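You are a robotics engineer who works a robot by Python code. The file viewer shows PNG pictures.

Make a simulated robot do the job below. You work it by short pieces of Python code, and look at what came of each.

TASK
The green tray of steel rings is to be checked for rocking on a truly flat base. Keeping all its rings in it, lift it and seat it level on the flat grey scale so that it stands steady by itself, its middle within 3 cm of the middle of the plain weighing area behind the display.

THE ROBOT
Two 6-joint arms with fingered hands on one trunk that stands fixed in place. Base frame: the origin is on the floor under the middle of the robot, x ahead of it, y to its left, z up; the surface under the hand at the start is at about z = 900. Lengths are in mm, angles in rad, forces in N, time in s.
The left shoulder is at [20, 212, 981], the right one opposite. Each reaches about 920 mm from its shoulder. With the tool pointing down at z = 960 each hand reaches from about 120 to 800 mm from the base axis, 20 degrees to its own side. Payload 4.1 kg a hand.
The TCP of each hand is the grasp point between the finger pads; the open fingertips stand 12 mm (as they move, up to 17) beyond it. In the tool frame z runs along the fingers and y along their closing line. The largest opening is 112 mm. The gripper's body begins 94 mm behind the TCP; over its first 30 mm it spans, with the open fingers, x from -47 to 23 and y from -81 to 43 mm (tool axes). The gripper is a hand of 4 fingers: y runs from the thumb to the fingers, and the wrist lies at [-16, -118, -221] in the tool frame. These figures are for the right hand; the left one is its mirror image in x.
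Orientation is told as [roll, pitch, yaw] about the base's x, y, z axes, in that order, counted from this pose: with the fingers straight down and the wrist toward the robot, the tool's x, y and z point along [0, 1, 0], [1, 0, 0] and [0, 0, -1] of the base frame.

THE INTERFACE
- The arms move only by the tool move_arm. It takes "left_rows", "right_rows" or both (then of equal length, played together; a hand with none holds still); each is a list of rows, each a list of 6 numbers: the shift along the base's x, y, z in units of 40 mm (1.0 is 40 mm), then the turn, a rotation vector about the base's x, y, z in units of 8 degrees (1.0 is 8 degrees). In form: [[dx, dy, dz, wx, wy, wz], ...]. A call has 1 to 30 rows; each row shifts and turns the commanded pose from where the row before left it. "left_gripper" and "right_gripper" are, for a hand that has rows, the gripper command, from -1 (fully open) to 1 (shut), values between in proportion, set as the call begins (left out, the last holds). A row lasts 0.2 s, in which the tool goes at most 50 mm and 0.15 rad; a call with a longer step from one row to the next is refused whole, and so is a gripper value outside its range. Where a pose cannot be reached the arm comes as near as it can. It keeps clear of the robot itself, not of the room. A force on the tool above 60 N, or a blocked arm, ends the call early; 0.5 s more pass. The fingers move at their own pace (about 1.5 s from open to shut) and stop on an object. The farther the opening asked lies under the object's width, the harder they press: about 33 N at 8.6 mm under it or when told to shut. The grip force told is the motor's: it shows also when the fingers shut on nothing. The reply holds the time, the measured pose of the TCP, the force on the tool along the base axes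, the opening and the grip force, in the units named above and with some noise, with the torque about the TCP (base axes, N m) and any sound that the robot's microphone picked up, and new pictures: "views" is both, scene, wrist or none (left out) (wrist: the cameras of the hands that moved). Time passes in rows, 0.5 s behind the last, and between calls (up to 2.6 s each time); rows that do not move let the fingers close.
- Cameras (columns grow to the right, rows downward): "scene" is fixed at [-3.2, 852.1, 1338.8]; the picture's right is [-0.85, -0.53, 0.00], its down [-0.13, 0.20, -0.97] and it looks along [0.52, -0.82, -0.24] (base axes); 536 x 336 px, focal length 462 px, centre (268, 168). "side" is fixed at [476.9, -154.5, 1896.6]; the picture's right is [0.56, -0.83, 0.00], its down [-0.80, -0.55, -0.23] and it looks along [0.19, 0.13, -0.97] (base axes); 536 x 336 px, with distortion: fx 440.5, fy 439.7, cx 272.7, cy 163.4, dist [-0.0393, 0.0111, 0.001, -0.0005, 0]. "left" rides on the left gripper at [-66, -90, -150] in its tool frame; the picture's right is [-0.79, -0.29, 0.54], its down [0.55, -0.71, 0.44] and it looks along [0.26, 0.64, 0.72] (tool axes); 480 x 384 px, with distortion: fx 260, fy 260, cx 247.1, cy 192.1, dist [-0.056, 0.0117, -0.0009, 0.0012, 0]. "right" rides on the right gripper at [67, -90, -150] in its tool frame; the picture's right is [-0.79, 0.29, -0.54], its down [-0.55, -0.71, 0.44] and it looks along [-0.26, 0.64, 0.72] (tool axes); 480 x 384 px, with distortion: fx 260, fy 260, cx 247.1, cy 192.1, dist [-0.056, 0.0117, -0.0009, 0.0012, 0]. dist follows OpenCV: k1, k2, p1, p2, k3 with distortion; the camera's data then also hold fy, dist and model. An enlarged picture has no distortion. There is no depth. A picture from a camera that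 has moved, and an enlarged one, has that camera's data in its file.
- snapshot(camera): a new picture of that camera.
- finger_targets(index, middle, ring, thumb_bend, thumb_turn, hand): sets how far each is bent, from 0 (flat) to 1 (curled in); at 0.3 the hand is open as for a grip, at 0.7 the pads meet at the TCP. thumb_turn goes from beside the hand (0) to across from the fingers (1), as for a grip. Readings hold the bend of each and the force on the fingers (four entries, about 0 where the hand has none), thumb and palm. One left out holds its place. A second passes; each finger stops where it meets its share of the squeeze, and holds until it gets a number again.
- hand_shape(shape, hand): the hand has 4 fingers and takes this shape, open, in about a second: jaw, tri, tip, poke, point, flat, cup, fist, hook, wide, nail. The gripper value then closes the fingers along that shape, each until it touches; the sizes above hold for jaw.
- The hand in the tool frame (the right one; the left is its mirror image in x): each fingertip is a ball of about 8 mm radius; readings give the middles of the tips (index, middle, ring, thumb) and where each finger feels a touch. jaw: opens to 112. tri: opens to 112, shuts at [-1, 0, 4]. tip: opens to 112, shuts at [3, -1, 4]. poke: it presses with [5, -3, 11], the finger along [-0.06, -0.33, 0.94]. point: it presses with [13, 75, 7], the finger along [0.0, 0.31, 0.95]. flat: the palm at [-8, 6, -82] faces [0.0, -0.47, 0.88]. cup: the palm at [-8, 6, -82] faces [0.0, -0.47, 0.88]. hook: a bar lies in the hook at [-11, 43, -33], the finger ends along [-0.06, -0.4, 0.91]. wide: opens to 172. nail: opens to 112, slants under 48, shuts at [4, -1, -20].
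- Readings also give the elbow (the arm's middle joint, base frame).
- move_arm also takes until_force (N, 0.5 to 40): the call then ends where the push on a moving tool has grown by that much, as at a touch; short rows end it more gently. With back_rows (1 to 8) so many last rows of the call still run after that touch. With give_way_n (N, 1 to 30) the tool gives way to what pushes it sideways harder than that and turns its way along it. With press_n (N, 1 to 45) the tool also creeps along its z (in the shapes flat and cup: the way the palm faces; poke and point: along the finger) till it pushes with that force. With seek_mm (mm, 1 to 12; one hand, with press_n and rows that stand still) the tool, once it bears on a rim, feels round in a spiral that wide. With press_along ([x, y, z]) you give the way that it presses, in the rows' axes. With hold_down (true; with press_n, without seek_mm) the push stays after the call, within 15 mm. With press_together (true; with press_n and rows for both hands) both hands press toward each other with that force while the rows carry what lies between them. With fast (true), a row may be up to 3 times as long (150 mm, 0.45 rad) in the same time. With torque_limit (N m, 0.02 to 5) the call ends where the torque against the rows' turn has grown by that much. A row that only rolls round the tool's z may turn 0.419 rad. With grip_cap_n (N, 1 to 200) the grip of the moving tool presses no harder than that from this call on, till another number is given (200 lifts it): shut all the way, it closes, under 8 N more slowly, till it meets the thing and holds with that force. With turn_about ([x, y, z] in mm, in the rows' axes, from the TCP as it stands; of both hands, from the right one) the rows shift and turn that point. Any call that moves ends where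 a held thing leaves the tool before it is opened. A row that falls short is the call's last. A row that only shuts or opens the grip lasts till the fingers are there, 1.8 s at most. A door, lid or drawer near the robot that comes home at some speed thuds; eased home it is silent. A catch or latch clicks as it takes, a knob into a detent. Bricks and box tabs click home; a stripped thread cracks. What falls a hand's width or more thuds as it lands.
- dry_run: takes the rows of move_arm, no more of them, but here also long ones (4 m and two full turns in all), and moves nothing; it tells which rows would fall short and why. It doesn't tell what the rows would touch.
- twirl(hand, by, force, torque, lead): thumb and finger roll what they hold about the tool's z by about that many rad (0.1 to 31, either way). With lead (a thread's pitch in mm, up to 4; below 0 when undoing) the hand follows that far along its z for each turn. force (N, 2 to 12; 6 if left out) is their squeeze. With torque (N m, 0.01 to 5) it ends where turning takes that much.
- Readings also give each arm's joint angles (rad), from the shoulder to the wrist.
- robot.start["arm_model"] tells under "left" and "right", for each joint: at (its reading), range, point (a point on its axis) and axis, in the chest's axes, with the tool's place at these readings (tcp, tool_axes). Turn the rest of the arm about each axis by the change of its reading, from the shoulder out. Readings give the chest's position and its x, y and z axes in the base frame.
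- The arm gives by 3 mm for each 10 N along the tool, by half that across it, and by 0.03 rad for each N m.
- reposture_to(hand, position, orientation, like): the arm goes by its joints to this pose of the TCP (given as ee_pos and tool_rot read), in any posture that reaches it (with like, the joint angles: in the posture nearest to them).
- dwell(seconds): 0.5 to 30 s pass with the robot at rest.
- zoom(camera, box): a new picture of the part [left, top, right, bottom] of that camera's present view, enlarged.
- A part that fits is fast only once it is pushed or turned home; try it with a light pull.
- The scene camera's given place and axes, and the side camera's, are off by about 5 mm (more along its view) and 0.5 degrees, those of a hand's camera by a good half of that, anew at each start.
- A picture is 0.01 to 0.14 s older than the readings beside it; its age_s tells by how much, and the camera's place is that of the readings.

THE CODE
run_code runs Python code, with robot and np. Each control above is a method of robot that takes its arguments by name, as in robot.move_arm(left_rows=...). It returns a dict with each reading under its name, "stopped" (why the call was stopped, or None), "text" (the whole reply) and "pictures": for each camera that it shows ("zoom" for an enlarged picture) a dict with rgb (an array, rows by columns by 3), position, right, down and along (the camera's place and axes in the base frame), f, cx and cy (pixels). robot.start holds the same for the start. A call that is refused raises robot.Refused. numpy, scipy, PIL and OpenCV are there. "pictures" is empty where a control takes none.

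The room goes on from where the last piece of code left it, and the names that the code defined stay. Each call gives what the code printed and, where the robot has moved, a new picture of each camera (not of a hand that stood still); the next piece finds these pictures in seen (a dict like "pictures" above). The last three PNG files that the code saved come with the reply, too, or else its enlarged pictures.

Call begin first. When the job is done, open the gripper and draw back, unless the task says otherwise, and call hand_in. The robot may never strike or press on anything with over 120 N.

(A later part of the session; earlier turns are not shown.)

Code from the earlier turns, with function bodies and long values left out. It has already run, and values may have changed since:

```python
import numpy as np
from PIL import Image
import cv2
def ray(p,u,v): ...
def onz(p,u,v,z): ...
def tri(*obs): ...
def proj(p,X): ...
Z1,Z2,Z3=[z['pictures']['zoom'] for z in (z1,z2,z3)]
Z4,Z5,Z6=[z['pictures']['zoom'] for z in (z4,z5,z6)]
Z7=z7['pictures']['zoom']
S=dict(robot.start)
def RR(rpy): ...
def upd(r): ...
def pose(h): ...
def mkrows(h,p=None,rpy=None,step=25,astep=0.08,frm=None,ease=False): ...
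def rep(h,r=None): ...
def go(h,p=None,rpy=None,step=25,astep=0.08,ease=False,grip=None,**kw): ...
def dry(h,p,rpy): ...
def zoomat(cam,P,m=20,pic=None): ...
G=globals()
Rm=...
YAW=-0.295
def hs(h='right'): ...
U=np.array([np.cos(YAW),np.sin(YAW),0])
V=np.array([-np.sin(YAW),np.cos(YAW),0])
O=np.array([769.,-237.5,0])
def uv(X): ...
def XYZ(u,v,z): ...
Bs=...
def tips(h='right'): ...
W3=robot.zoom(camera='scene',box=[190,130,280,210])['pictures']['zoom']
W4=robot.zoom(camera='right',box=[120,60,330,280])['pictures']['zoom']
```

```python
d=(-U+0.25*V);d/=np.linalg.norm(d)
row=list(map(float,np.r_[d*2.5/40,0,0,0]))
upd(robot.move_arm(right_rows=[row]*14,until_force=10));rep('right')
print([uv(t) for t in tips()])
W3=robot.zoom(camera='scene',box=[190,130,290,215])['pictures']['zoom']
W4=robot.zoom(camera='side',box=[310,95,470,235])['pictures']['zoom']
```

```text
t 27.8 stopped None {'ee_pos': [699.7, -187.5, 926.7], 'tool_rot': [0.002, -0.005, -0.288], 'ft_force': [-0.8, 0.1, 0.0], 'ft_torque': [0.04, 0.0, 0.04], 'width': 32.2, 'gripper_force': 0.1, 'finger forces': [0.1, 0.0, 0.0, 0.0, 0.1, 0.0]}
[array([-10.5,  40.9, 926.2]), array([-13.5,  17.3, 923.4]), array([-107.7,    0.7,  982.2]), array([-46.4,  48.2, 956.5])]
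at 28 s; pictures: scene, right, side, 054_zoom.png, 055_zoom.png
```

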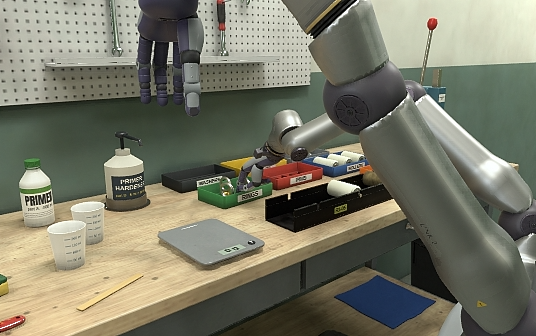

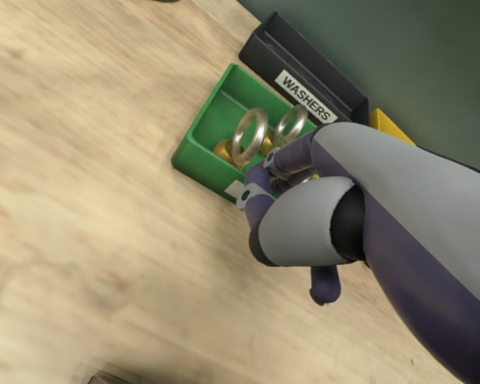

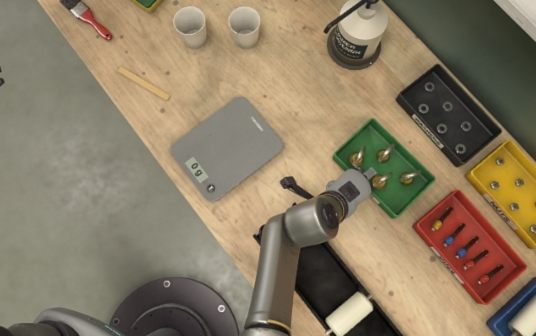

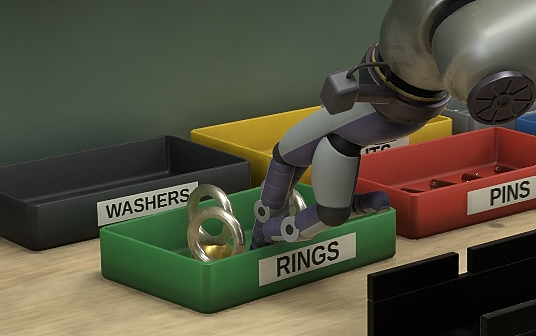

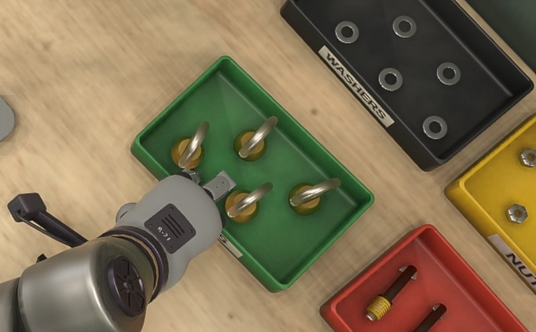

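```python
def rect(p,qs,z):
    P=np.array([onz(p,*q,z) for q in qs]);c=P.mean(0)
    a=(P[1]-P[0]+P[2]-P[3]);b=(P[0]-P[3]+P[1]-P[2])
    y1=np.arctan2(a[1],a[0]);y2=np.arctan2(b[1],b[0])-np.pi/2
    print('centre',c,'uv',uv(c),'yaw %.3f %.3f'%(y1,y2),'size',np.linalg.norm(a)/2,np.linalg.norm(b)/2);return c,(y1+2*y2)/3
rect(Z1,[(134,130),(239,47),(387,209),(279,297)],940)
rect(W4,[(134,140),(226,56),(374,196),(283,286)],940)
d=(-U+0.36*V);d/=np.linalg.norm(d)
row=list(map(float,np.r_[d*2.5/40,0,0,0]))
upd(robot.move_arm(right_rows=[row]*22,until_force=10));rep('right')
print([uv(t) for t in tips()])
W3=robot.zoom(camera='scene',box=[190,130,290,215])['pictures']['zoom']
W4=robot.zoom(camera='side',box=[280,95,440,235])['pictures']['zoom']
```

```text
centre [ 824.3 -254.8  940. ] uv [ 57.9  -0.4 940. ] yaw -0.308 -0.297 size 126.08654940049598 191.74363202634817
centre [ 799.2 -237.1  940. ] uv [ 28.8   9.2 940. ] yaw -0.227 -0.210 size 125.03119294001253 192.6092251129779
t 32.7 stopped None {'ee_pos': [657.0, -154.5, 927.9], 'tool_rot': [0.002, -0.005, -0.288], 'ft_force': [-0.5, -0.4, 0.2], 'ft_torque': [-0.02, 0.0, -0.03], 'width': 29.3, 'gripper_force': 0.7, 'finger forces': [0.5, 0.0, 0.0, 0.1, 0.1, 0.0]}
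[array([-69.2,  58.7, 924.6]), array([-63.9,  36.4, 924.6]), array([-158.2,   19.9,  983.4]), array([-96.9,  67.3, 957.7])]
at 33 s; pictures: scene, right, side, 058_zoom.png, 059_zoom.png
```

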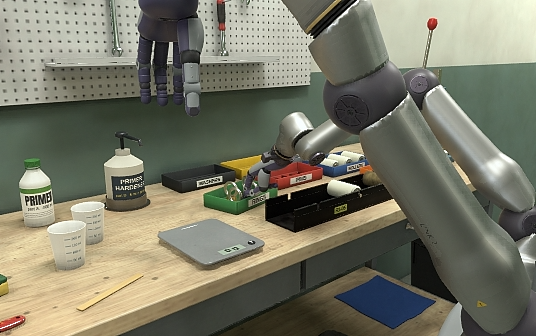

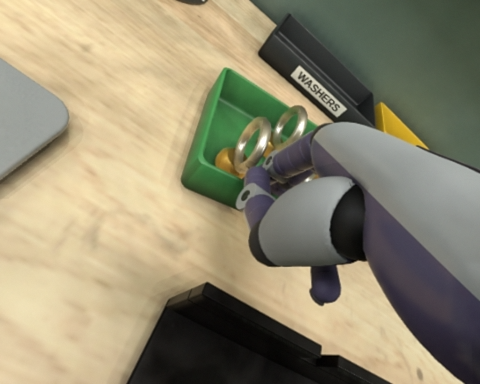

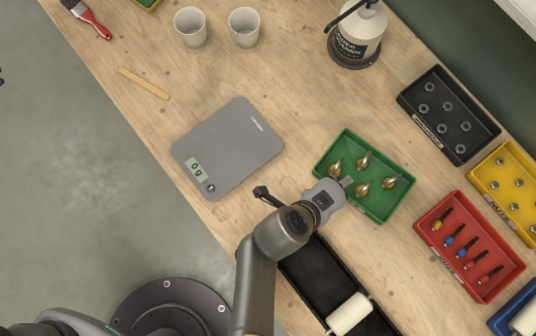

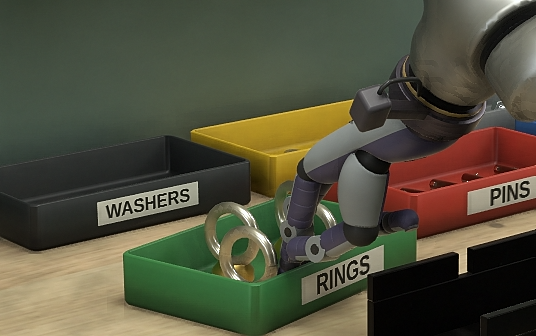

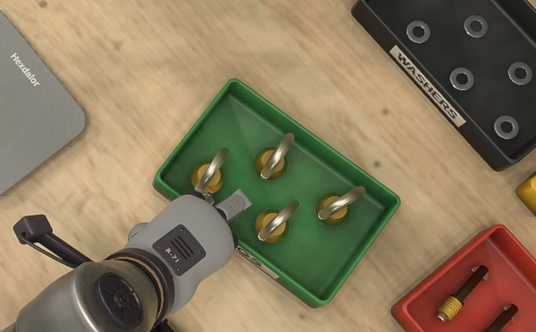

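```python
c,y=rect(W4,[(156,183),(233,79),(399,199),(323,305)],940)
print(tips())
p=pose('right')[0]
go('right',p+np.array([3.5,0,0]),None,step=2)
p=pose('right')[0]
go('right',p+np.array([0,0,45]),None,step=5,until_force=3)
if not S['stopped']:
    go('right',p+np.array([0,0,100]),None,step=15)
W4=robot.zoom(camera='side',box=[290,110,440,240])['pictures']['zoom']
```

```text
centre [ 755.3 -211.   940. ] uv [-20.8  21.4 940. ] yaw -0.052 -0.057 size 127.1372113479625 191.17444611493167
[[ 719.9 -161.2  924.6]
 [ 718.5 -184.1  924.6]
 [ 623.4 -172.5  983.4]
 [ 695.9 -144.9  957.7]]
t 33.6 stopped None {'ee_pos': [658.8, -154.7, 927.5], 'tool_rot': [0.002, -0.005, -0.288], 'ft_force': [0.9, -0.4, 0.4], 'ft_torque': [0.02, 0.01, -0.03], 'width': 30.6, 'gripper_force': 0.5, 'finger forces': [0.2, 0.0, 0.0, 0.0, 0.0, 0.0]}
t 35.8 stopped None {'ee_pos': [660.5, -155.3, 972.1], 'tool_rot': [0.002, -0.005, -0.288], 'ft_force': [-0.2, -0.7, 0.8], 'ft_torque': [-0.01, 0.0, 0.01], 'width': 31.0, 'gripper_force': 0.1, 'finger forces': [0.0, 0.0, 0.0, 0.1, 0.1, 0.1]}
t 36.9 stopped None {'ee_pos': [657.7, -154.2, 1028.6], 'tool_rot': [0.002, -0.005, -0.288], 'ft_force': [0.1, 0.6, -0.6], 'ft_torque': [0.0, 0.01, 0.02], 'width': 31.0, 'gripper_force': 0.2, 'finger forces': [0.0, 0.0, 0.1, 0.0, 0.0, 0.0]}
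at 37 s; pictures: scene, right, side, 064_zoom.png
```

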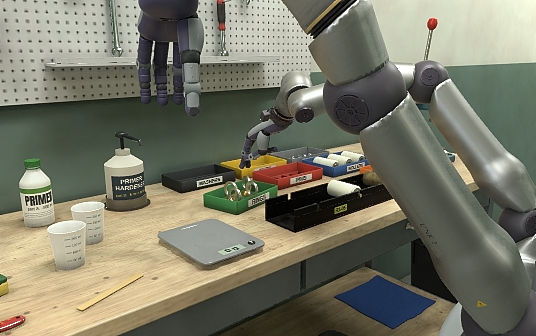

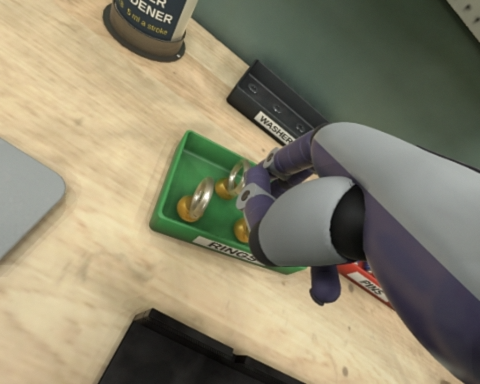

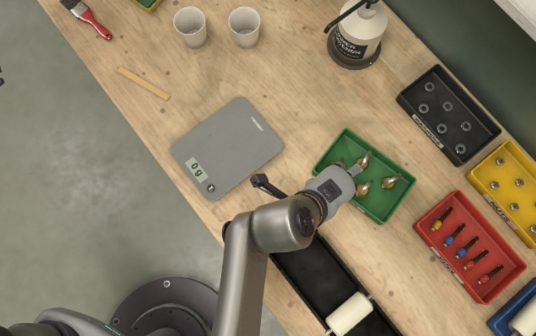

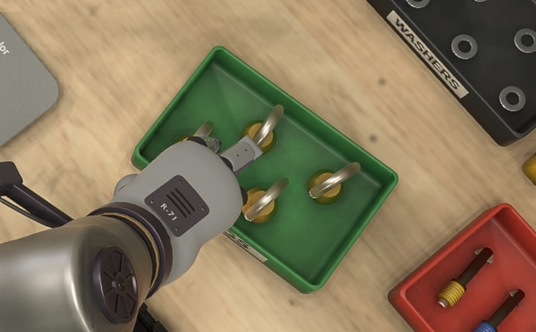

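```python
go('right',[630,-230,1070],[0,0,-0.15])
upd(robot.hand_shape(shape='wide',hand='right'))
go('right',[620,-270,1070],[0,0,-0.1])
def box(c,yaw,a,b,z):
    u=np.array([np.cos(yaw),np.sin(yaw)]);v=np.array([-u[1],u[0]])
    return np.array([np.r_[np.array(c[:2])+u*a*s+v*b*t,z] for s,t in[(-1,1),(1,1),(1,-1),(-1,-1)]])
TP=np.r_[box([760,-212],-0.055,63,97,938),box([760,-212],-0.055,63,97,900)]
C1=zoomat('right',TP,12);print(proj(C1,TP))
C0=robot.zoom(camera='side',box=[300,115,430,235])['pictures']['zoom']
go('right',[520,-20,1110],[0,0,-0.1])
SP=box([645,78],-0.27,120,95,920)
C2=zoomat('right',SP,12);print(proj(C2,SP))
```

```text
t 38.2 stopped None {'ee_pos': [630.0, -231.9, 1069.4], 'tool_rot': [0.004, 0.003, -0.155], 'ft_force': [0.2, 0.1, 0.0], 'ft_torque': [0.03, 0.0, -0.02], 'width': 31.0, 'gripper_force': 0.0, 'finger forces': [0.0, 0.0, 0.0, 0.0, 0.0, 0.0]}
t 39.9 stopped None {'ee_pos': [621.5, -268.0, 1071.1], 'tool_rot': [-0.001, -0.002, -0.101], 'ft_force': [-0.8, -0.1, 0.3], 'ft_torque': [0.03, -0.04, 0.0], 'width': 170.9, 'gripper_force': 0.0, 'finger forces': [0.0, 0.0, 0.0, 0.0, 0.1, 0.1]}
[[ 60.1 155.8]
 [190.3  31.8]
 [430.  194.5]
 [378.7 336.5]
 [ 55.9 193.1]
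 [177.7  70.2]
 [404.1 218. ]
 [351.1 354.3]]
t 42.6 stopped None {'ee_pos': [518.4, -20.7, 1107.1], 'tool_rot': [-0.001, 0.002, -0.097], 'ft_force': [0.0, 0.2, 0.1], 'ft_torque': [0.0, 0.02, 0.03], 'width': 170.9, 'gripper_force': 0.0, 'finger forces': [0.0, 0.0, 0.0, 0.1, 0.0, 0.0]}
[[ -1.9 166.9]
 [270.1  28.1]
 [413.6 159.2]
 [244.7 356.9]]
at 43 s; pictures: scene, right, side, 070_zoom.png, 071_zoom.png, 074_zoom.png
```

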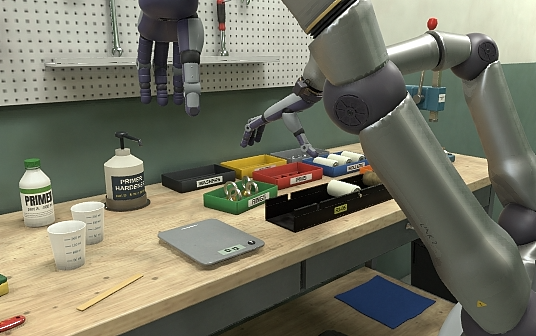

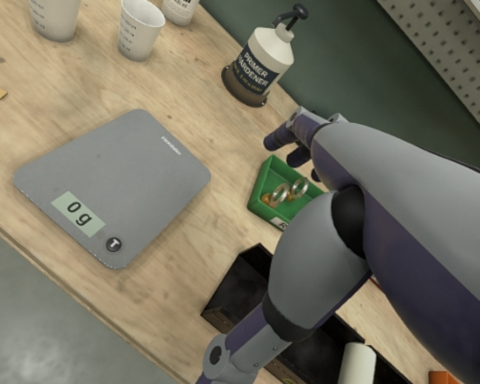

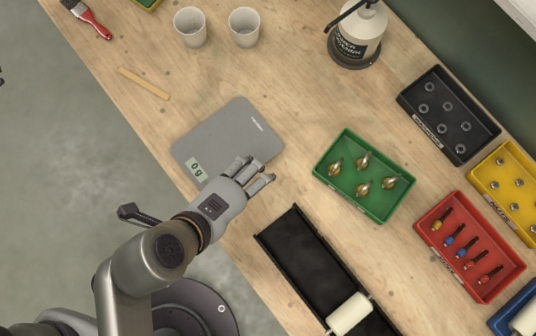

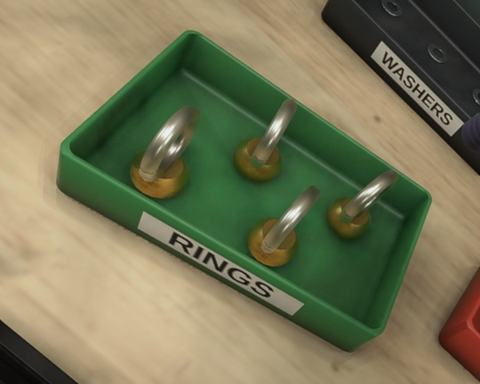

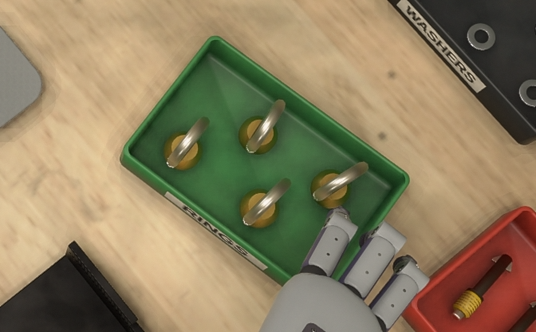

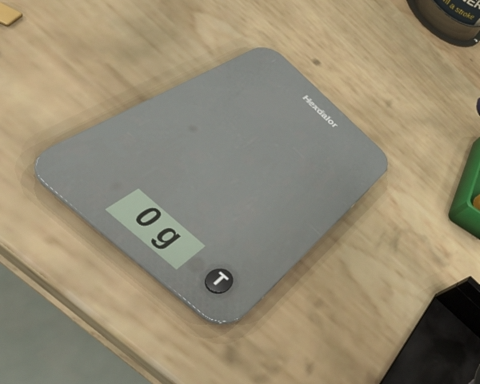

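```python
rect(C1,[(62,147),(190,31),(431,192),(380,333)],938)
dC2=[(106,209),(138,189),(205,246),(177,268)];dZ2=[(160,200),(180,183),(220,234),(200,250)];dZ7=[(208,318),(198,287),(286,252),(298,283)];dZ6=[(302,217),(278,201),(362,175),(387,188)]
for i in range(4): print(tri((C2,*dC2[i]),(Z7,*dZ7[i])),tri((C2,*dC2[i]),(Z7,*dZ7[i]),(Z2,*dZ2[i]),(Z6,*dZ6[i])))
print('logo',tri((C2,320,111),(Z7,174,94)),tri((C2,320,111),(Z7,174,94),(Z2,344,101),(Z6,170,108)))
# top-down orthophotos
def ortho(p,c,yaw,z,half=160,s=1.5):
    n=int(2*half*s);g=(np.arange(n)-n/2+.5)/s
    uu,vv=np.meshgrid(-g,-g,indexing='ij')
    u=np.array([np.cos(yaw),np.sin(yaw)]);v=np.array([-u[1],u[0]])
    P=np.c_[c[0]+uu.ravel()*u[0]+vv.ravel()*v[0],c[1]+uu.ravel()*u[1]+vv.ravel()*v[1],np.full(n*n,z)]
    q=proj(p,P).astype(np.float32).reshape(n,n,2)
    im=cv2.remap(p['rgb'],q[...,0],q[...,1],cv2.INTER_LINEAR).copy()
    for k in range(-150,151,50):
        t=int(n/2+k*s);col=(255,0,0) if k==0 else (0,0,255)
        im[t,::4]=col;im[::4,t]=col
    return im
Image.fromarray(np.hstack([ortho(p,[645,78],-0.27,920) for p in (C2,Z7,Z2)])).save('o.png')
```

```text
centre [ 762.8 -211.5  938. ] uv [-13.5  23.1 938. ] yaw -0.063 -0.055 size 123.95546604205889 195.45377435326557
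(array([558.1, 141.8, 923.6]), [1.9, 1.9]) (array([556. , 140.7, 925.1]), [0.7, 3.4, 2.6, 0.6])
(array([579.4, 134.8, 924.5]), [2.0, 2.0]) (array([577.6, 134.1, 926.5]), [1.3, 2.8, 1.5, 0.3])
(array([561.5,  78.6, 924.8]), [1.7, 1.7]) (array([560.4,  77.9, 925.4]), [0.6, 2.7, 2.0, 0.2])
(array([540.2,  85.7, 925. ]), [1.8, 1.8]) (array([538.9,  84.6, 925. ]), [0.2, 3.4, 2.5, 0.9])
logo (array([733.1,  58.8, 914.9]), [1.7, 1.7]) (array([723.7,  58.4, 925.5]), [1.4, 2.6, 2.5, 1.2])
at 43 s; pictures: o.png
```

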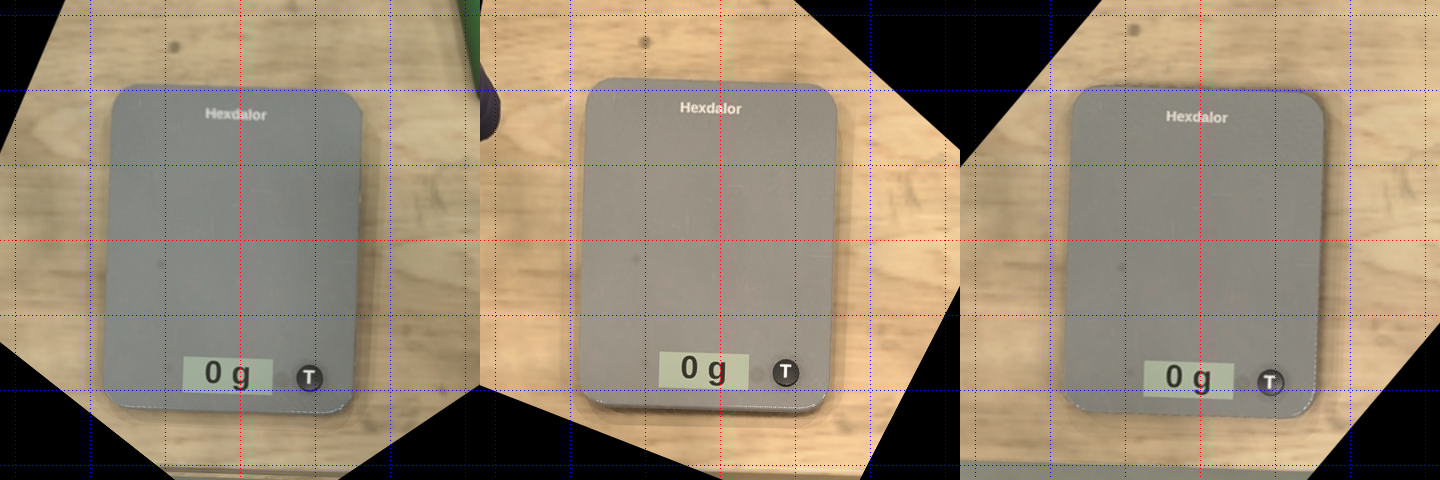

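```python
sd=robot.start['pictures']['side']
print('bottle',onz(sd,354,46,905),'cups',onz(sd,244,38,905),onz(sd,194,38,905))
TY=-0.058;TC=np.array([761.5,-207.5])
def drypath(h,wps):
    frm=pose(h);rows=[]
    for p,rpy in wps:
        rr=mkrows(h,p,rpy,48,0.14,frm=frm);rows+=rr;frm=(np.array(p,float),RR(rpy));print(len(rows),end=' ')
    print(robot.dry_run(**{h+'_rows':rows})['text'])
drypath('right',[([740,-205,1020],[0,0,TY]),([*TC,985],[0,0,TY]),([*TC,920],[0,0,TY]),([*TC,985],[0,0,TY]),([715,-60,990],[0,0,-0.18]),([659,84,990],[0,0,-0.303]),([659,84,942],[0,0,-0.303]),([650,84,1030],[0,0,-0.303])])
```

```text
bottle [1031.1  -20.7  905. ] cups [895.  217.1 905. ] [825.1 320.2 905. ]
7 8 10 12 16 20 21 23 every row is in reach
right fingertips at the last pose, as now bent (base frame): [[743.0, 71.0, 1050.0], [737.0, 46.0, 1050.0], [730.0, 21.0, 1054.0], [562.0, 112.0, 1049.0]]
at 43 s; pictures: scene, side
```

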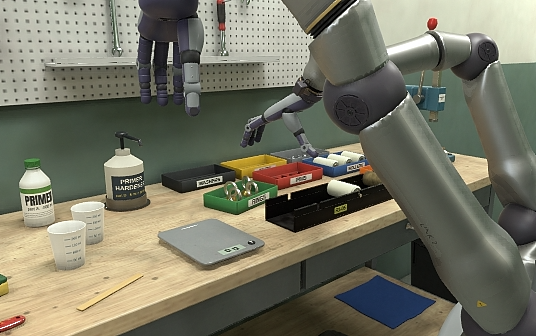

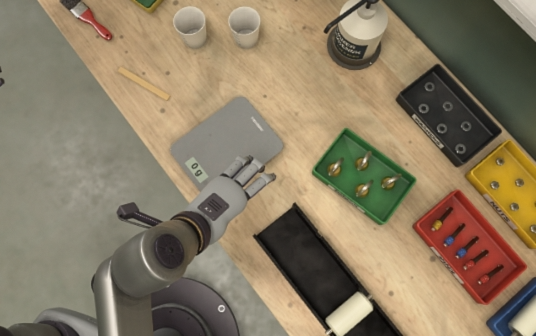

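```python
go('right',[740,-205,1030],[0,0,TY],step=25,grip=-0.77)
go('right',[*TC,985],[0,0,TY],step=12)
go('right',[*TC,955],[0,0,TY],step=6,until_force=3)
hs();print(tips())
W3=robot.zoom(camera='scene',box=[190,130,300,220])['pictures']['zoom']
W4=robot.zoom(camera='side',box=[295,110,435,240])['pictures']['zoom']
```

```text
t 45.5 stopped None {'ee_pos': [740.9, -206.7, 1032.1], 'tool_rot': [0.001, 0.004, -0.055], 'ft_force': [-0.6, -0.8, 0.8], 'ft_torque': [0.02, 0.01, 0.03], 'width': 152.0, 'gripper_force': 0.0, 'finger forces': [0.0, 0.0, 0.0, 0.1, 0.0, 0.1]}
t 47.0 stopped None {'ee_pos': [761.0, -206.8, 983.5], 'tool_rot': [-0.001, 0.004, -0.055], 'ft_force': [0.1, 0.6, 0.0], 'ft_torque': [-0.01, 0.0, 0.03], 'width': 152.0, 'gripper_force': 0.1, 'finger forces': [0.1, 0.0, 0.1, 0.1, 0.0, 0.1]}
t 48.6 stopped None {'ee_pos': [762.1, -206.8, 954.7], 'tool_rot': [-0.005, -0.008, -0.062], 'ft_force': [-0.2, -0.2, -0.9], 'ft_torque': [-0.01, 0.03, 0.0], 'width': 152.0, 'gripper_force': 0.0, 'finger forces': [0.0, 0.1, 0.1, 0.1, 0.0, 0.0]}
wide [0.2, 0.2, 0.18, 0.0, 1.0] [[14.1, 81.9, -10.5], [-11.0, 84.0, -8.8], [-36.9, 84.1, -13.6], [0.6, -84.9, -11.3]] 152.0
[[ 844.6 -197.7  965.8]
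 [ 845.2 -222.9  964.2]
 [ 843.6 -248.8  969.2]
 [ 677.3 -200.9  965.3]]
at 49 s; pictures: scene, right, side, 081_zoom.png, 082_zoom.png
```

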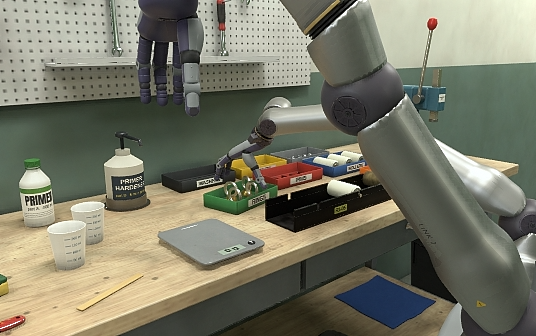

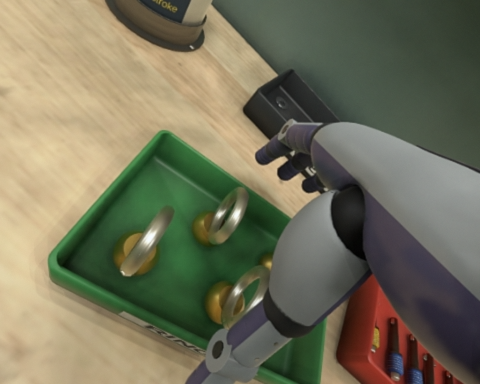

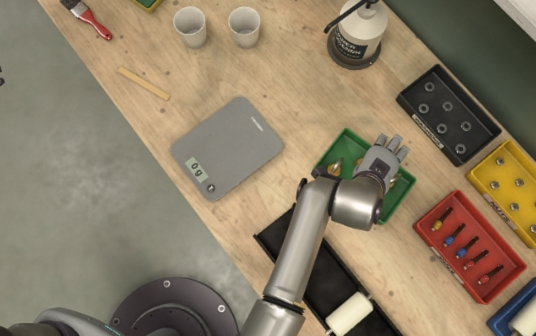

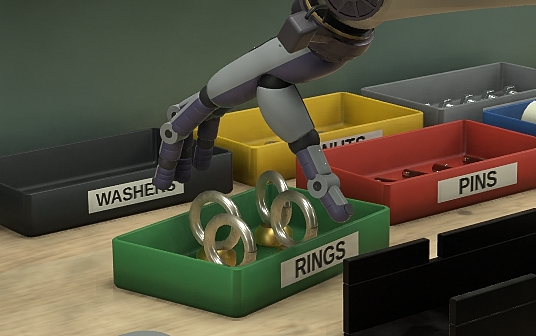

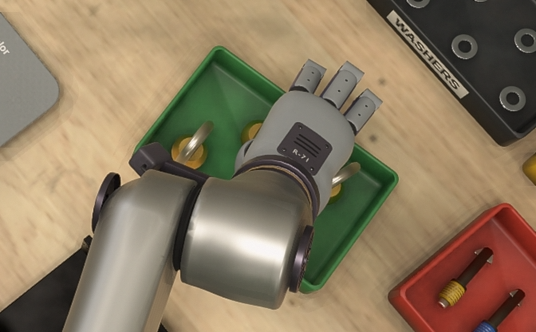

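```python
TC=np.array([761.5,-205.0])
go('right',[*TC,921],[0,0,TY],step=4,until_force=3)
r=upd(robot.dwell(seconds=0.6));rep('right');F0=np.array(S['right_ft_force']);T0=np.array(S['right_ft_torque'])
if not S['stopped'] and abs(F0[2])<2:
    upd(robot.move_arm(right_rows=[[0]*6]*4,right_gripper=-0.62,grip_cap_n=6));rep('right');hs()
print(tips())
W3=robot.zoom(camera='scene',box=[190,140,290,220])['pictures']['zoom']
```

```text
t 50.8 stopped None {'ee_pos': [761.3, -205.8, 922.1], 'tool_rot': [0.003, -0.004, -0.055], 'ft_force': [-0.5, 0.6, -0.8], 'ft_torque': [-0.01, 0.01, 0.01], 'width': 152.0, 'gripper_force': 0.0, 'finger forces': [0.0, 0.1, 0.1, 0.1, 0.0, 0.1]}
t 51.4 stopped None {'ee_pos': [761.4, -205.8, 922.5], 'tool_rot': [0.001, -0.004, -0.055], 'ft_force': [-0.2, -0.2, 0.5], 'ft_torque': [0.0, -0.01, 0.04], 'width': 152.0, 'gripper_force': 0.1, 'finger forces': [0.1, 0.0, 0.1, 0.1, 0.1, 0.0]}
t 52.8 stopped stopped in row 3 (right hand): the held thing left the tool; the commanded pose is now the measured one {'ee_pos': [762.4, -204.3, 923.5], 'tool_rot': [0.002, -0.008, -0.055], 'ft_force': [1.0, 0.0, 1.4], 'ft_torque': [0.0, -0.14, -0.03], 'width': 136.7, 'gripper_force': 5.8, 'finger forces': [3.4, 0.0, 0.4, 0.0, 1.5, 0.0]}
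wide [0.25, 0.25, 0.25, 0.0, 1.0] [[12.8, 73.9, -3.1], [-11.1, 73.9, -3.2], [-35.4, 72.4, -5.3], [0.1, -75.0, -5.7]] 136.7
[[ 836.9 -195.6  927.2]
 [ 835.5 -219.5  927.3]
 [ 832.7 -243.6  929.3]
 [ 687.5 -200.1  928.6]]
at 53 s; pictures: scene, right, side, 087_zoom.png
```

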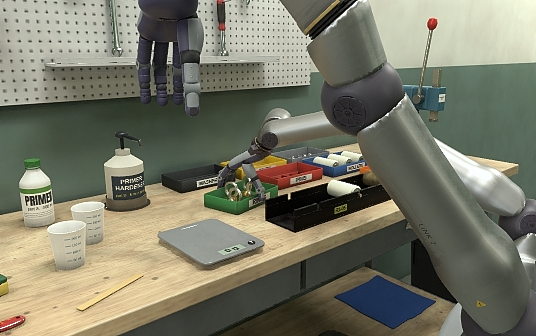

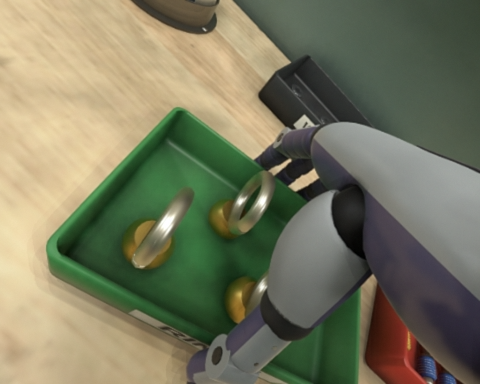

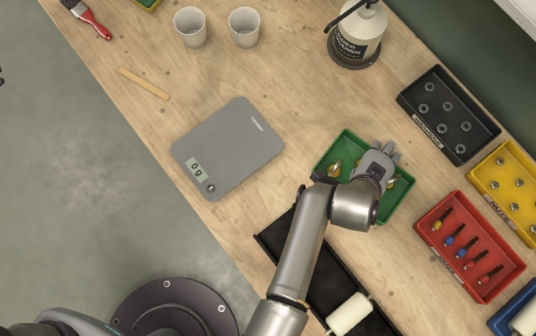

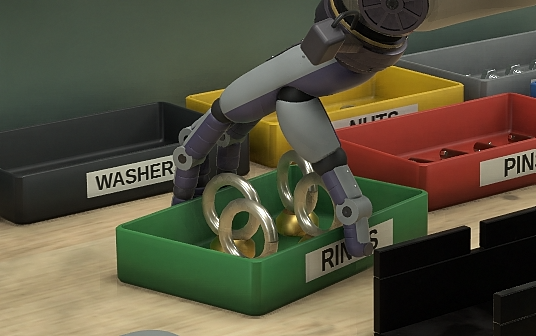

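```python
r=upd(robot.move_arm(right_rows=[[0]*6]*6,right_gripper=-0.3,grip_cap_n=14));print(r['text'])
W3=robot.zoom(camera='scene',box=[205,155,280,215])['pictures']['zoom']
W4=robot.zoom(camera='right',box=[150,110,350,260])['pictures']['zoom']
W5=robot.zoom(camera='right',box=[110,270,300,384])['pictures']['zoom']
```

```text
time_s: 54.1
left_ee_pos: [423.1, 400.1, 1273.8]
left_tool_rot: [-0.002, -0.002, -0.594]
left_ft_force: [-0.3, -0.5, 0.0]
left_mean force: [0.04, 0.04, 0.04]
left_ft_torque: [0.02, 0.03, 0.01]
left_width: 111.7
left_gripper_force: 0.1
left_shape: jaw
left_bend: [0.3, 0.3, 0.3, 0.3, 0.97]
left_finger forces: [0.0, 0.0, 0.0, 0.1, 0.1, 0.0]
left_fingertips: [[-11.4, 62.7, 3.9], [11.1, 64.2, 4.0], [33.9, 63.2, 0.7], [0.8, -63.5, 0.9]]
left_joint angles: [0.04, 0.394, 0.0, 0.239, 0.072, 1.986, -0.682]
left_elbow: [194.2, 333.3, 1288.5]
right_ee_pos: [761.2, -204.9, 925.4]
right_tool_rot: [0.005, -0.01, -0.049]
right_ft_force: [0.3, -1.1, 3.8]
right_mean force: [0.28, -0.43, 2.83]
right_ft_torque: [0.1, -0.21, 0.11]
right_width: 129.9
right_gripper_force: 14.3
right_shape: wide
right_bend: [0.25, 0.27, 0.26, 0.07, 0.99]
right_finger forces: [11.1, 2.8, 2.5, 0.0, 15.8, 0.0]
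right_fingertips: [[12.5, 74.5, -1.6], [-11.8, 69.6, -0.4], [-34.9, 70.9, -4.2], [-0.1, -72.6, -3.3]]
right_touch: [[13.3, 65.4, -14.0], [-11.5, 64.3, -1.4], [-34.5, 63.9, -13.6], [0.0, -64.6, -12.7]]
right_joint angles: [-0.162, 0.99, 0.0, 0.897, -0.641, 0.716, 0.471]
right_elbow: [350.2, -221.5, 1161.0]
right joints allow a turn about the tool's z of: [0.698, -0.349]
chest position: [0.1, 1.1, 979.5]
chest axes: [[1.0, 0.0, 0.0001], [0.0, 1.0, 0.0], [-0.0001, 0.0, 1.0]]
at 54 s; pictures: scene, right, side, 090_zoom.png, 091_zoom.png, 092_zoom.png
```

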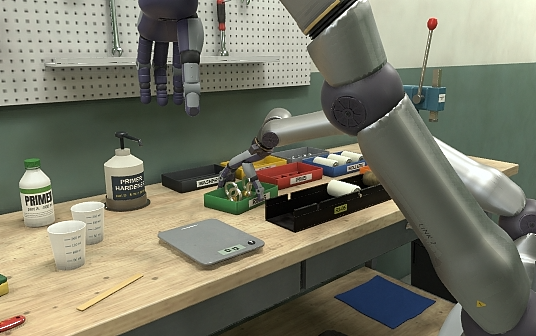

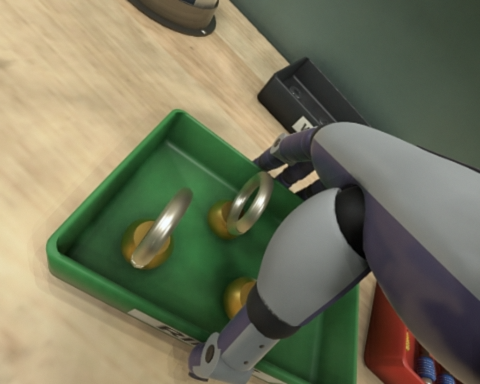

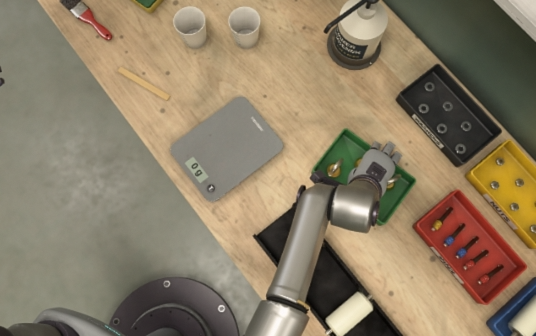

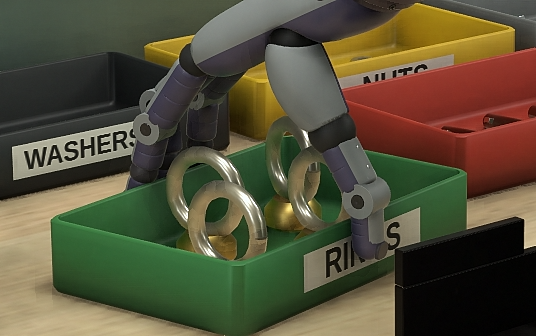

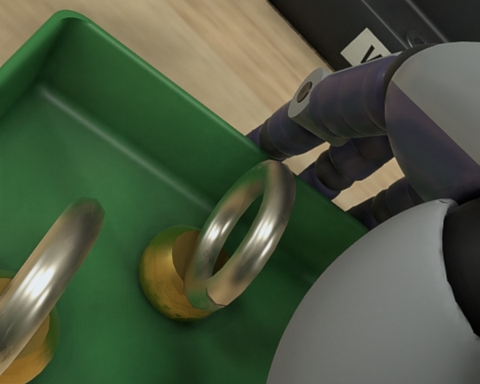

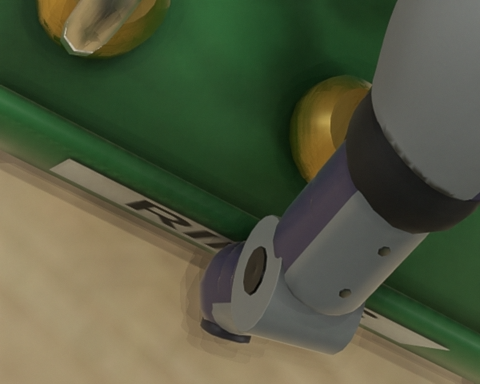

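```python
r=upd(robot.move_arm(right_rows=[[0]*6]*3,right_gripper=-0.2,grip_cap_n=19));rep('right');print(S['right_touch'])
r=upd(robot.move_arm(right_rows=[[0,0,1.5/40,0,0,0]]*8+[[0]*6]*4));rep('right');print(S.get('right_touch'),S.get('right_mean force'));hs()
W3=robot.zoom(camera='scene',box=[195,155,290,220])['pictures']['zoom']
```

```text
t 54.9 stopped None {'ee_pos': [761.0, -205.1, 925.2], 'tool_rot': [0.003, -0.007, -0.051], 'ft_force': [-0.3, -0.9, 4.1], 'ft_torque': [0.06, -0.1, 0.17], 'width': 130.6, 'gripper_force': 18.8, 'finger forces': [15.2, 4.2, 3.4, 0.0, 22.6, 0.0]}
[[13.0, 65.4, -14.6], [-10.6, 65.3, 0.0], [-35.3, 64.2, -15.0], [0.2, -65.1, -10.7]]
t 57.8 stopped None {'ee_pos': [761.2, -206.0, 934.6], 'tool_rot': [0.003, -0.003, -0.053], 'ft_force': [0.2, -0.1, -5.0], 'ft_torque': [0.02, -0.01, 0.03], 'width': 129.7, 'gripper_force': 18.5, 'finger forces': [13.2, 4.1, 5.0, 0.1, 23.2, 0.0]}
[[12.2, 64.5, -13.1], [-11.5, 63.7, -0.2], [-35.4, 64.1, -12.6], [-0.5, -65.6, -12.8]] [-0.2, 0.07, -4.67]
wide [0.26, 0.27, 0.27, 0.08, 0.98] [[13.0, 73.0, -1.8], [-11.8, 69.6, -0.4], [-35.2, 70.0, -2.7], [-0.7, -71.8, -3.5]] 129.7
at 58 s; pictures: scene, right, side, 096_zoom.png
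```

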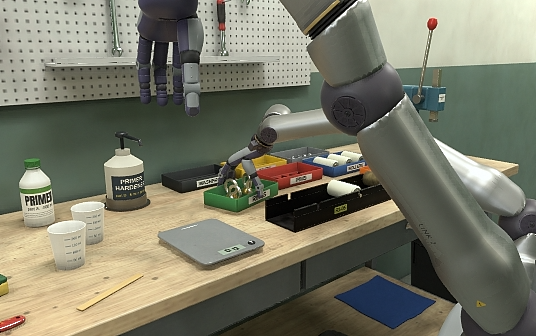

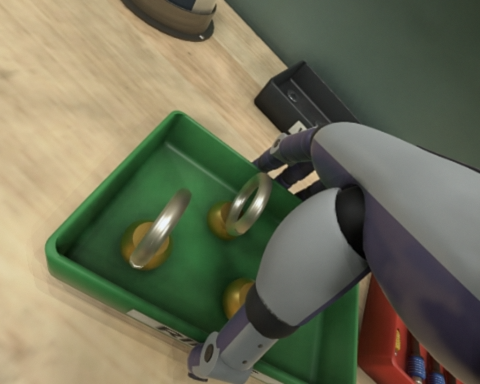

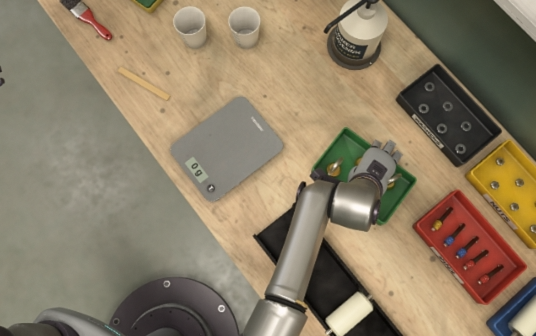

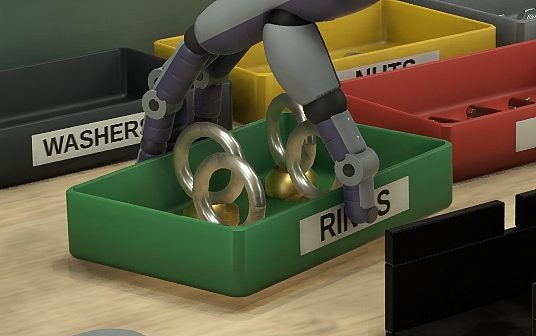

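```python
drypath('right',[([758,-203,985],[0,0,TY]),([735,-110,985],[0,0,-0.1]),([712,-10,985],[0,0,-0.18]),([659,86,985],[0,0,-0.30])])
go('right',[758,-203,985],[0,0,TY],step=5,ease=True);print(S.get('right_touch'))
if not S['stopped']:
    go('right',[735,-110,985],[0,0,-0.1],step=7,ease=True);print(S.get('right_touch'))
W3=robot.zoom(camera='scene',box=[170,140,290,230])['pictures']['zoom']
```

```text
2 4 7 10 every row is in reach
right fingertips at the last pose, as now bent (base frame): [[733.0, 77.0, 988.0], [723.0, 55.0, 986.0], [716.0, 32.0, 989.0], [590.0, 107.0, 989.0]]
t 61.9 stopped None {'ee_pos': [758.9, -202.6, 984.5], 'tool_rot': [0.001, -0.003, -0.053], 'ft_force': [-0.6, -0.3, -4.4], 'ft_torque': [0.01, 0.0, -0.03], 'width': 127.3, 'gripper_force': 19.2, 'finger forces': [10.5, 4.2, 5.3, 0.0, 20.8, 0.0]}
[[13.7, 63.5, -12.5], [-11.9, 63.0, 1.0], [-34.6, 62.7, -13.0], [0.0, -65.9, -14.2]]
t 66.8 stopped None {'ee_pos': [734.9, -110.5, 986.1], 'tool_rot': [0.006, -0.003, -0.106], 'ft_force': [0.1, -0.4, -4.4], 'ft_torque': [0.05, -0.01, -0.02], 'width': 128.6, 'gripper_force': 18.9, 'finger forces': [11.4, 5.5, 7.7, 0.1, 25.5, 0.0]}
[[13.7, 64.8, -12.0], [-11.1, 63.9, -0.3], [-35.3, 64.0, -11.6], [0.4, -66.4, -13.0]]
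at 67 s; pictures: scene, right, side, 101_zoom.png
```

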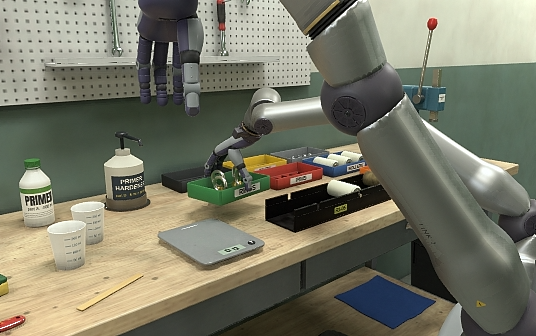

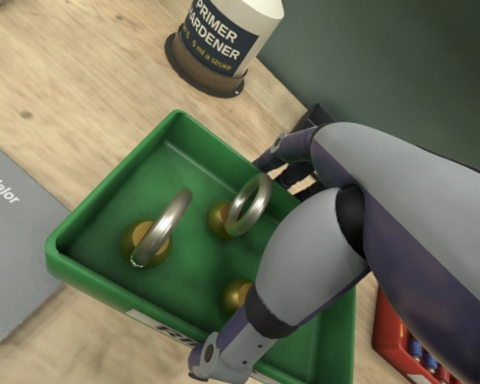

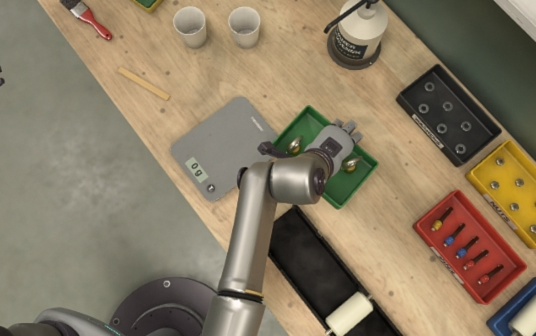

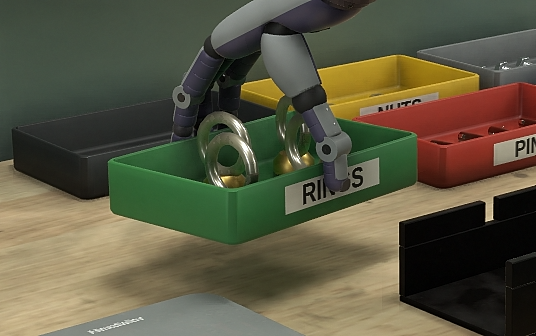

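```python
go('right',[712,-10,985],[0,0,-0.18],step=7,ease=True);print(S.get('right_touch'))
if not S['stopped']:
    go('right',[659,86,980],[0,0,-0.298],step=7,ease=True);print(S.get('right_touch'))
W3=robot.zoom(camera='scene',box=[140,165,290,275])['pictures']['zoom']
W4=robot.zoom(camera='side',box=[155,75,315,215])['pictures']['zoom']
W5=robot.zoom(camera='left',box=[265,75,405,195])['pictures']['zoom']
```

```text
t 72.1 stopped None {'ee_pos': [712.7, -9.6, 984.3], 'tool_rot': [-0.008, 0.0, -0.18], 'ft_force': [0.5, -0.3, -4.3], 'ft_torque': [0.0, 0.01, 0.02], 'width': 128.0, 'gripper_force': 18.8, 'finger forces': [11.9, 5.7, 7.2, 0.0, 25.8, 0.0]}
[[12.8, 63.7, -11.4], [-11.1, 64.2, -0.6], [-35.5, 62.1, -12.0], [0.5, -65.3, -11.7]]
t 77.6 stopped None {'ee_pos': [658.7, 85.6, 979.4], 'tool_rot': [0.003, 0.005, -0.292], 'ft_force': [-0.7, 1.2, -5.3], 'ft_torque': [0.04, -0.02, 0.0], 'width': 128.4, 'gripper_force': 18.5, 'finger forces': [12.2, 6.2, 6.2, 0.0, 25.6, 0.0]}
[[13.0, 64.1, -12.5], [-10.6, 63.7, -0.4], [-35.1, 63.8, -12.4], [0.1, -65.8, -12.0]]
at 78 s; pictures: scene, right, side, 105_zoom.png, 106_zoom.png, 107_zoom.png
```

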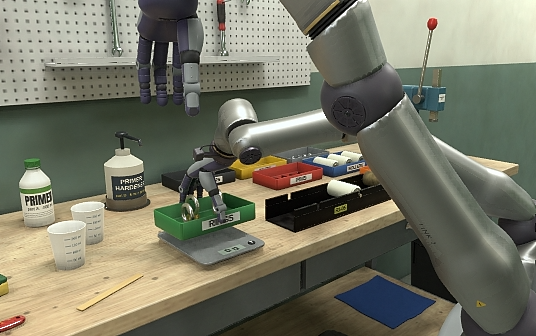

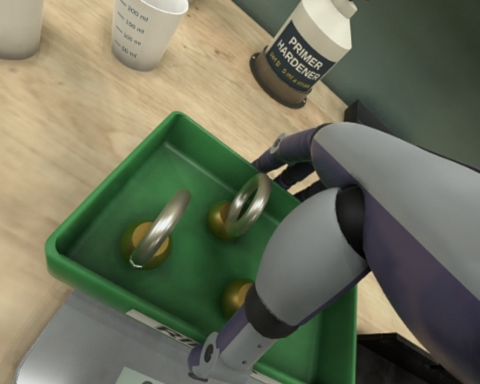

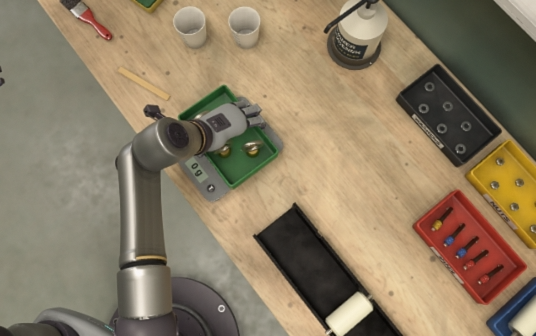

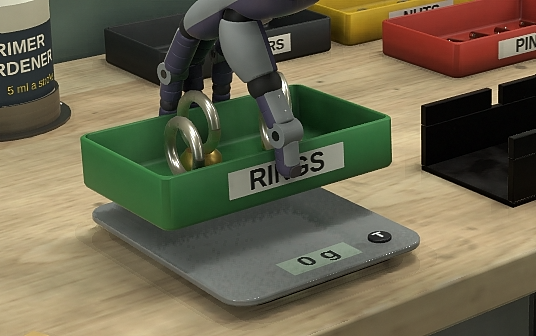

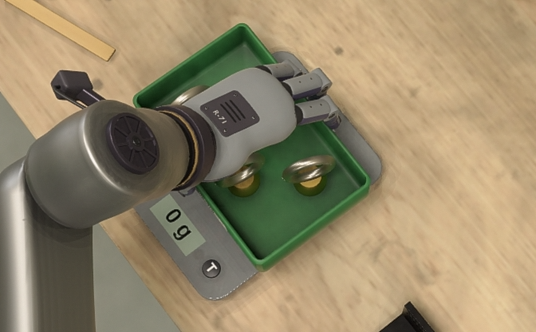

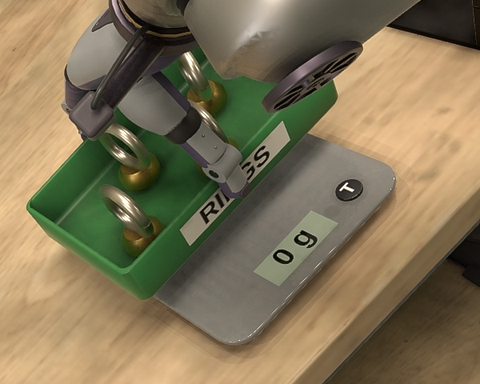

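```python
qs=[(134,100),(244,24),(368,185),(261,266)];qc=[(168,180),(82,137),(297,84),(390,116)]
P=np.array([tri((W4,*a),(W3,*b))[0] for a,b in zip(qs,qc)]);print(P,P.mean(0))
rect(W4,qs,P[:,2].mean())
print(tri((W4,211,268),(W3,380,236)))
# scale outline in the same camera
rect(Z2,[(114,163),(301,19),(419,160),(229,305)],925)
```

```text
[[ 622.1  191.2  997.4]
 [ 740.7  153.3  994.5]
 [ 678.5  -28.8  998. ]
 [ 563.7    6.5 1000.9]] [651.3  80.5 997.7]
centre [649.7  79.4 997.7] uv [-206.3  268.6  997.7] yaw -0.318 -0.323 size 121.4543504838588 193.44598785388132
(array([541.2,  56.9, 926.9]), [0.7, 0.7])
centre [637.8  82.4 925. ] uv [-218.6  267.9  925. ] yaw -0.291 -0.286 size 214.22534694902657 170.60729795671054
at 78 s; pictures: none, as the robot has not moved
```

```python
go('right',[662,84,958],[0.002,-0.003,-0.285],step=4,ease=True)
for i in range(14):
    r=upd(robot.move_arm(right_rows=[[0,0,-0.75/40,0,0,0]]*2+[[0]*6]*3))
    f=S['right_mean force'];print(S['right_ee_pos'],f,S['right_ft_torque'],S['stopped'])
    if f[2]>-0.6 or S['stopped']: break
W3=robot.zoom(camera='scene',box=[140,175,290,280])['pictures']['zoom']
W5=robot.zoom(camera='left',box=[265,75,405,195])['pictures']['zoom']
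```

```text
t 80.1 stopped None {'ee_pos': [660.6, 84.6, 958.3], 'tool_rot': [0.001, -0.003, -0.291], 'ft_force': [0.2, 0.2, -4.5], 'ft_torque': [0.0, -0.02, 0.02], 'width': 129.5, 'gripper_force': 19.0, 'finger forces': [12.4, 6.2, 5.7, 0.0, 25.1, 0.1]}
[663.0, 85.9, 958.0] [0.17, 0.1, -4.72] [0.03, 0.0, -0.01] None
[662.6, 84.9, 954.8] [0.19, 0.08, -4.73] [0.0, -0.03, -0.02] None
[661.3, 84.0, 953.5] [0.07, -0.09, -4.6] [0.03, -0.05, 0.0] None
[661.3, 85.6, 952.4] [-0.09, -0.13, -4.53] [0.0, -0.02, 0.0] None
[662.2, 84.8, 950.7] [-0.07, -0.03, -5.01] [-0.01, -0.03, -0.04] None
[660.9, 86.1, 949.7] [0.01, -0.27, -4.85] [0.0, -0.01, 0.04] None
[659.9, 85.7, 948.1] [-0.21, 0.13, -4.86] [0.04, -0.01, 0.01] None
[661.8, 86.2, 945.6] [-0.09, 0.16, -4.25] [0.05, -0.04, 0.01] None
[662.2, 85.9, 944.7] [-0.5, 0.29, -1.9] [0.0, -0.19, -0.02] None
[661.9, 85.7, 944.3] [-0.4, 0.12, 0.45] [-0.07, -0.34, 0.0] None
at 95 s; pictures: scene, right, side, 120_zoom.png, 121_zoom.png
```

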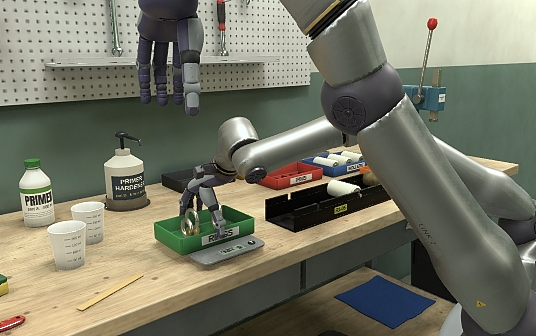

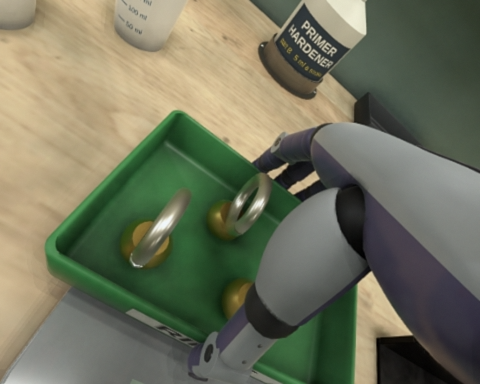

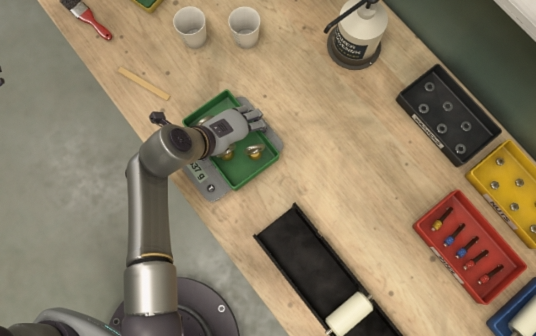

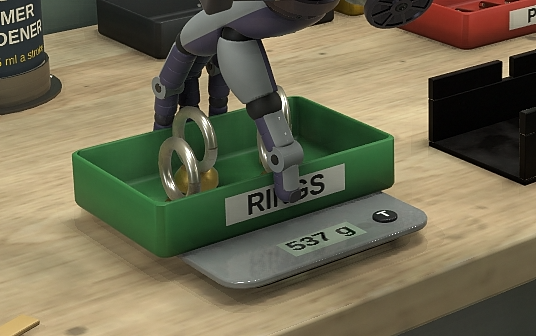

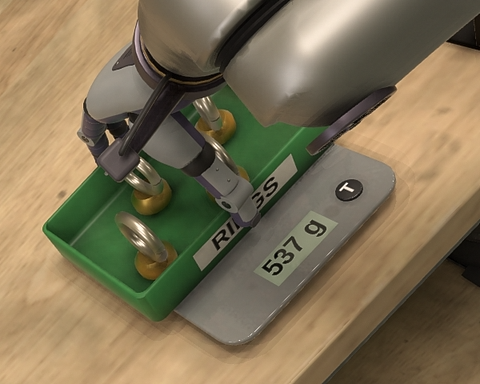

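```python
Vs=np.array([np.sin(0.295),np.cos(0.295),0])
for i in range(5):
    w=-0.006*Vs/np.radians(8)
    r=upd(robot.move_arm(right_rows=[[0,0,0,*map(float,w)]]+[[0]*6]*3,turn_about=[45,-14,-23]))
    f=S['right_mean force'];T=S['right_ft_torque'];print(S['right_ee_pos'],S['right_tool_rot'],f,T,S['stopped'])
    if T[1]>-0.12 or S['stopped']: break
W3=robot.zoom(camera='scene',box=[140,190,280,280])['pictures']['zoom']
```

```text
[661.6, 86.1, 944.4] [0.003, -0.017, -0.291] [-0.67, -0.14, 1.26] [0.01, -0.13, -0.04] None
[661.1, 85.8, 944.3] [0.003, -0.017, -0.289] [1.17, 0.73, 2.35] [0.0, -0.17, 0.0] None
[660.8, 85.0, 945.6] [-0.002, -0.02, -0.291] [0.87, 0.74, 3.2] [0.12, 0.11, -0.04] None
at 99 s; pictures: scene, side, 126_zoom.png
```

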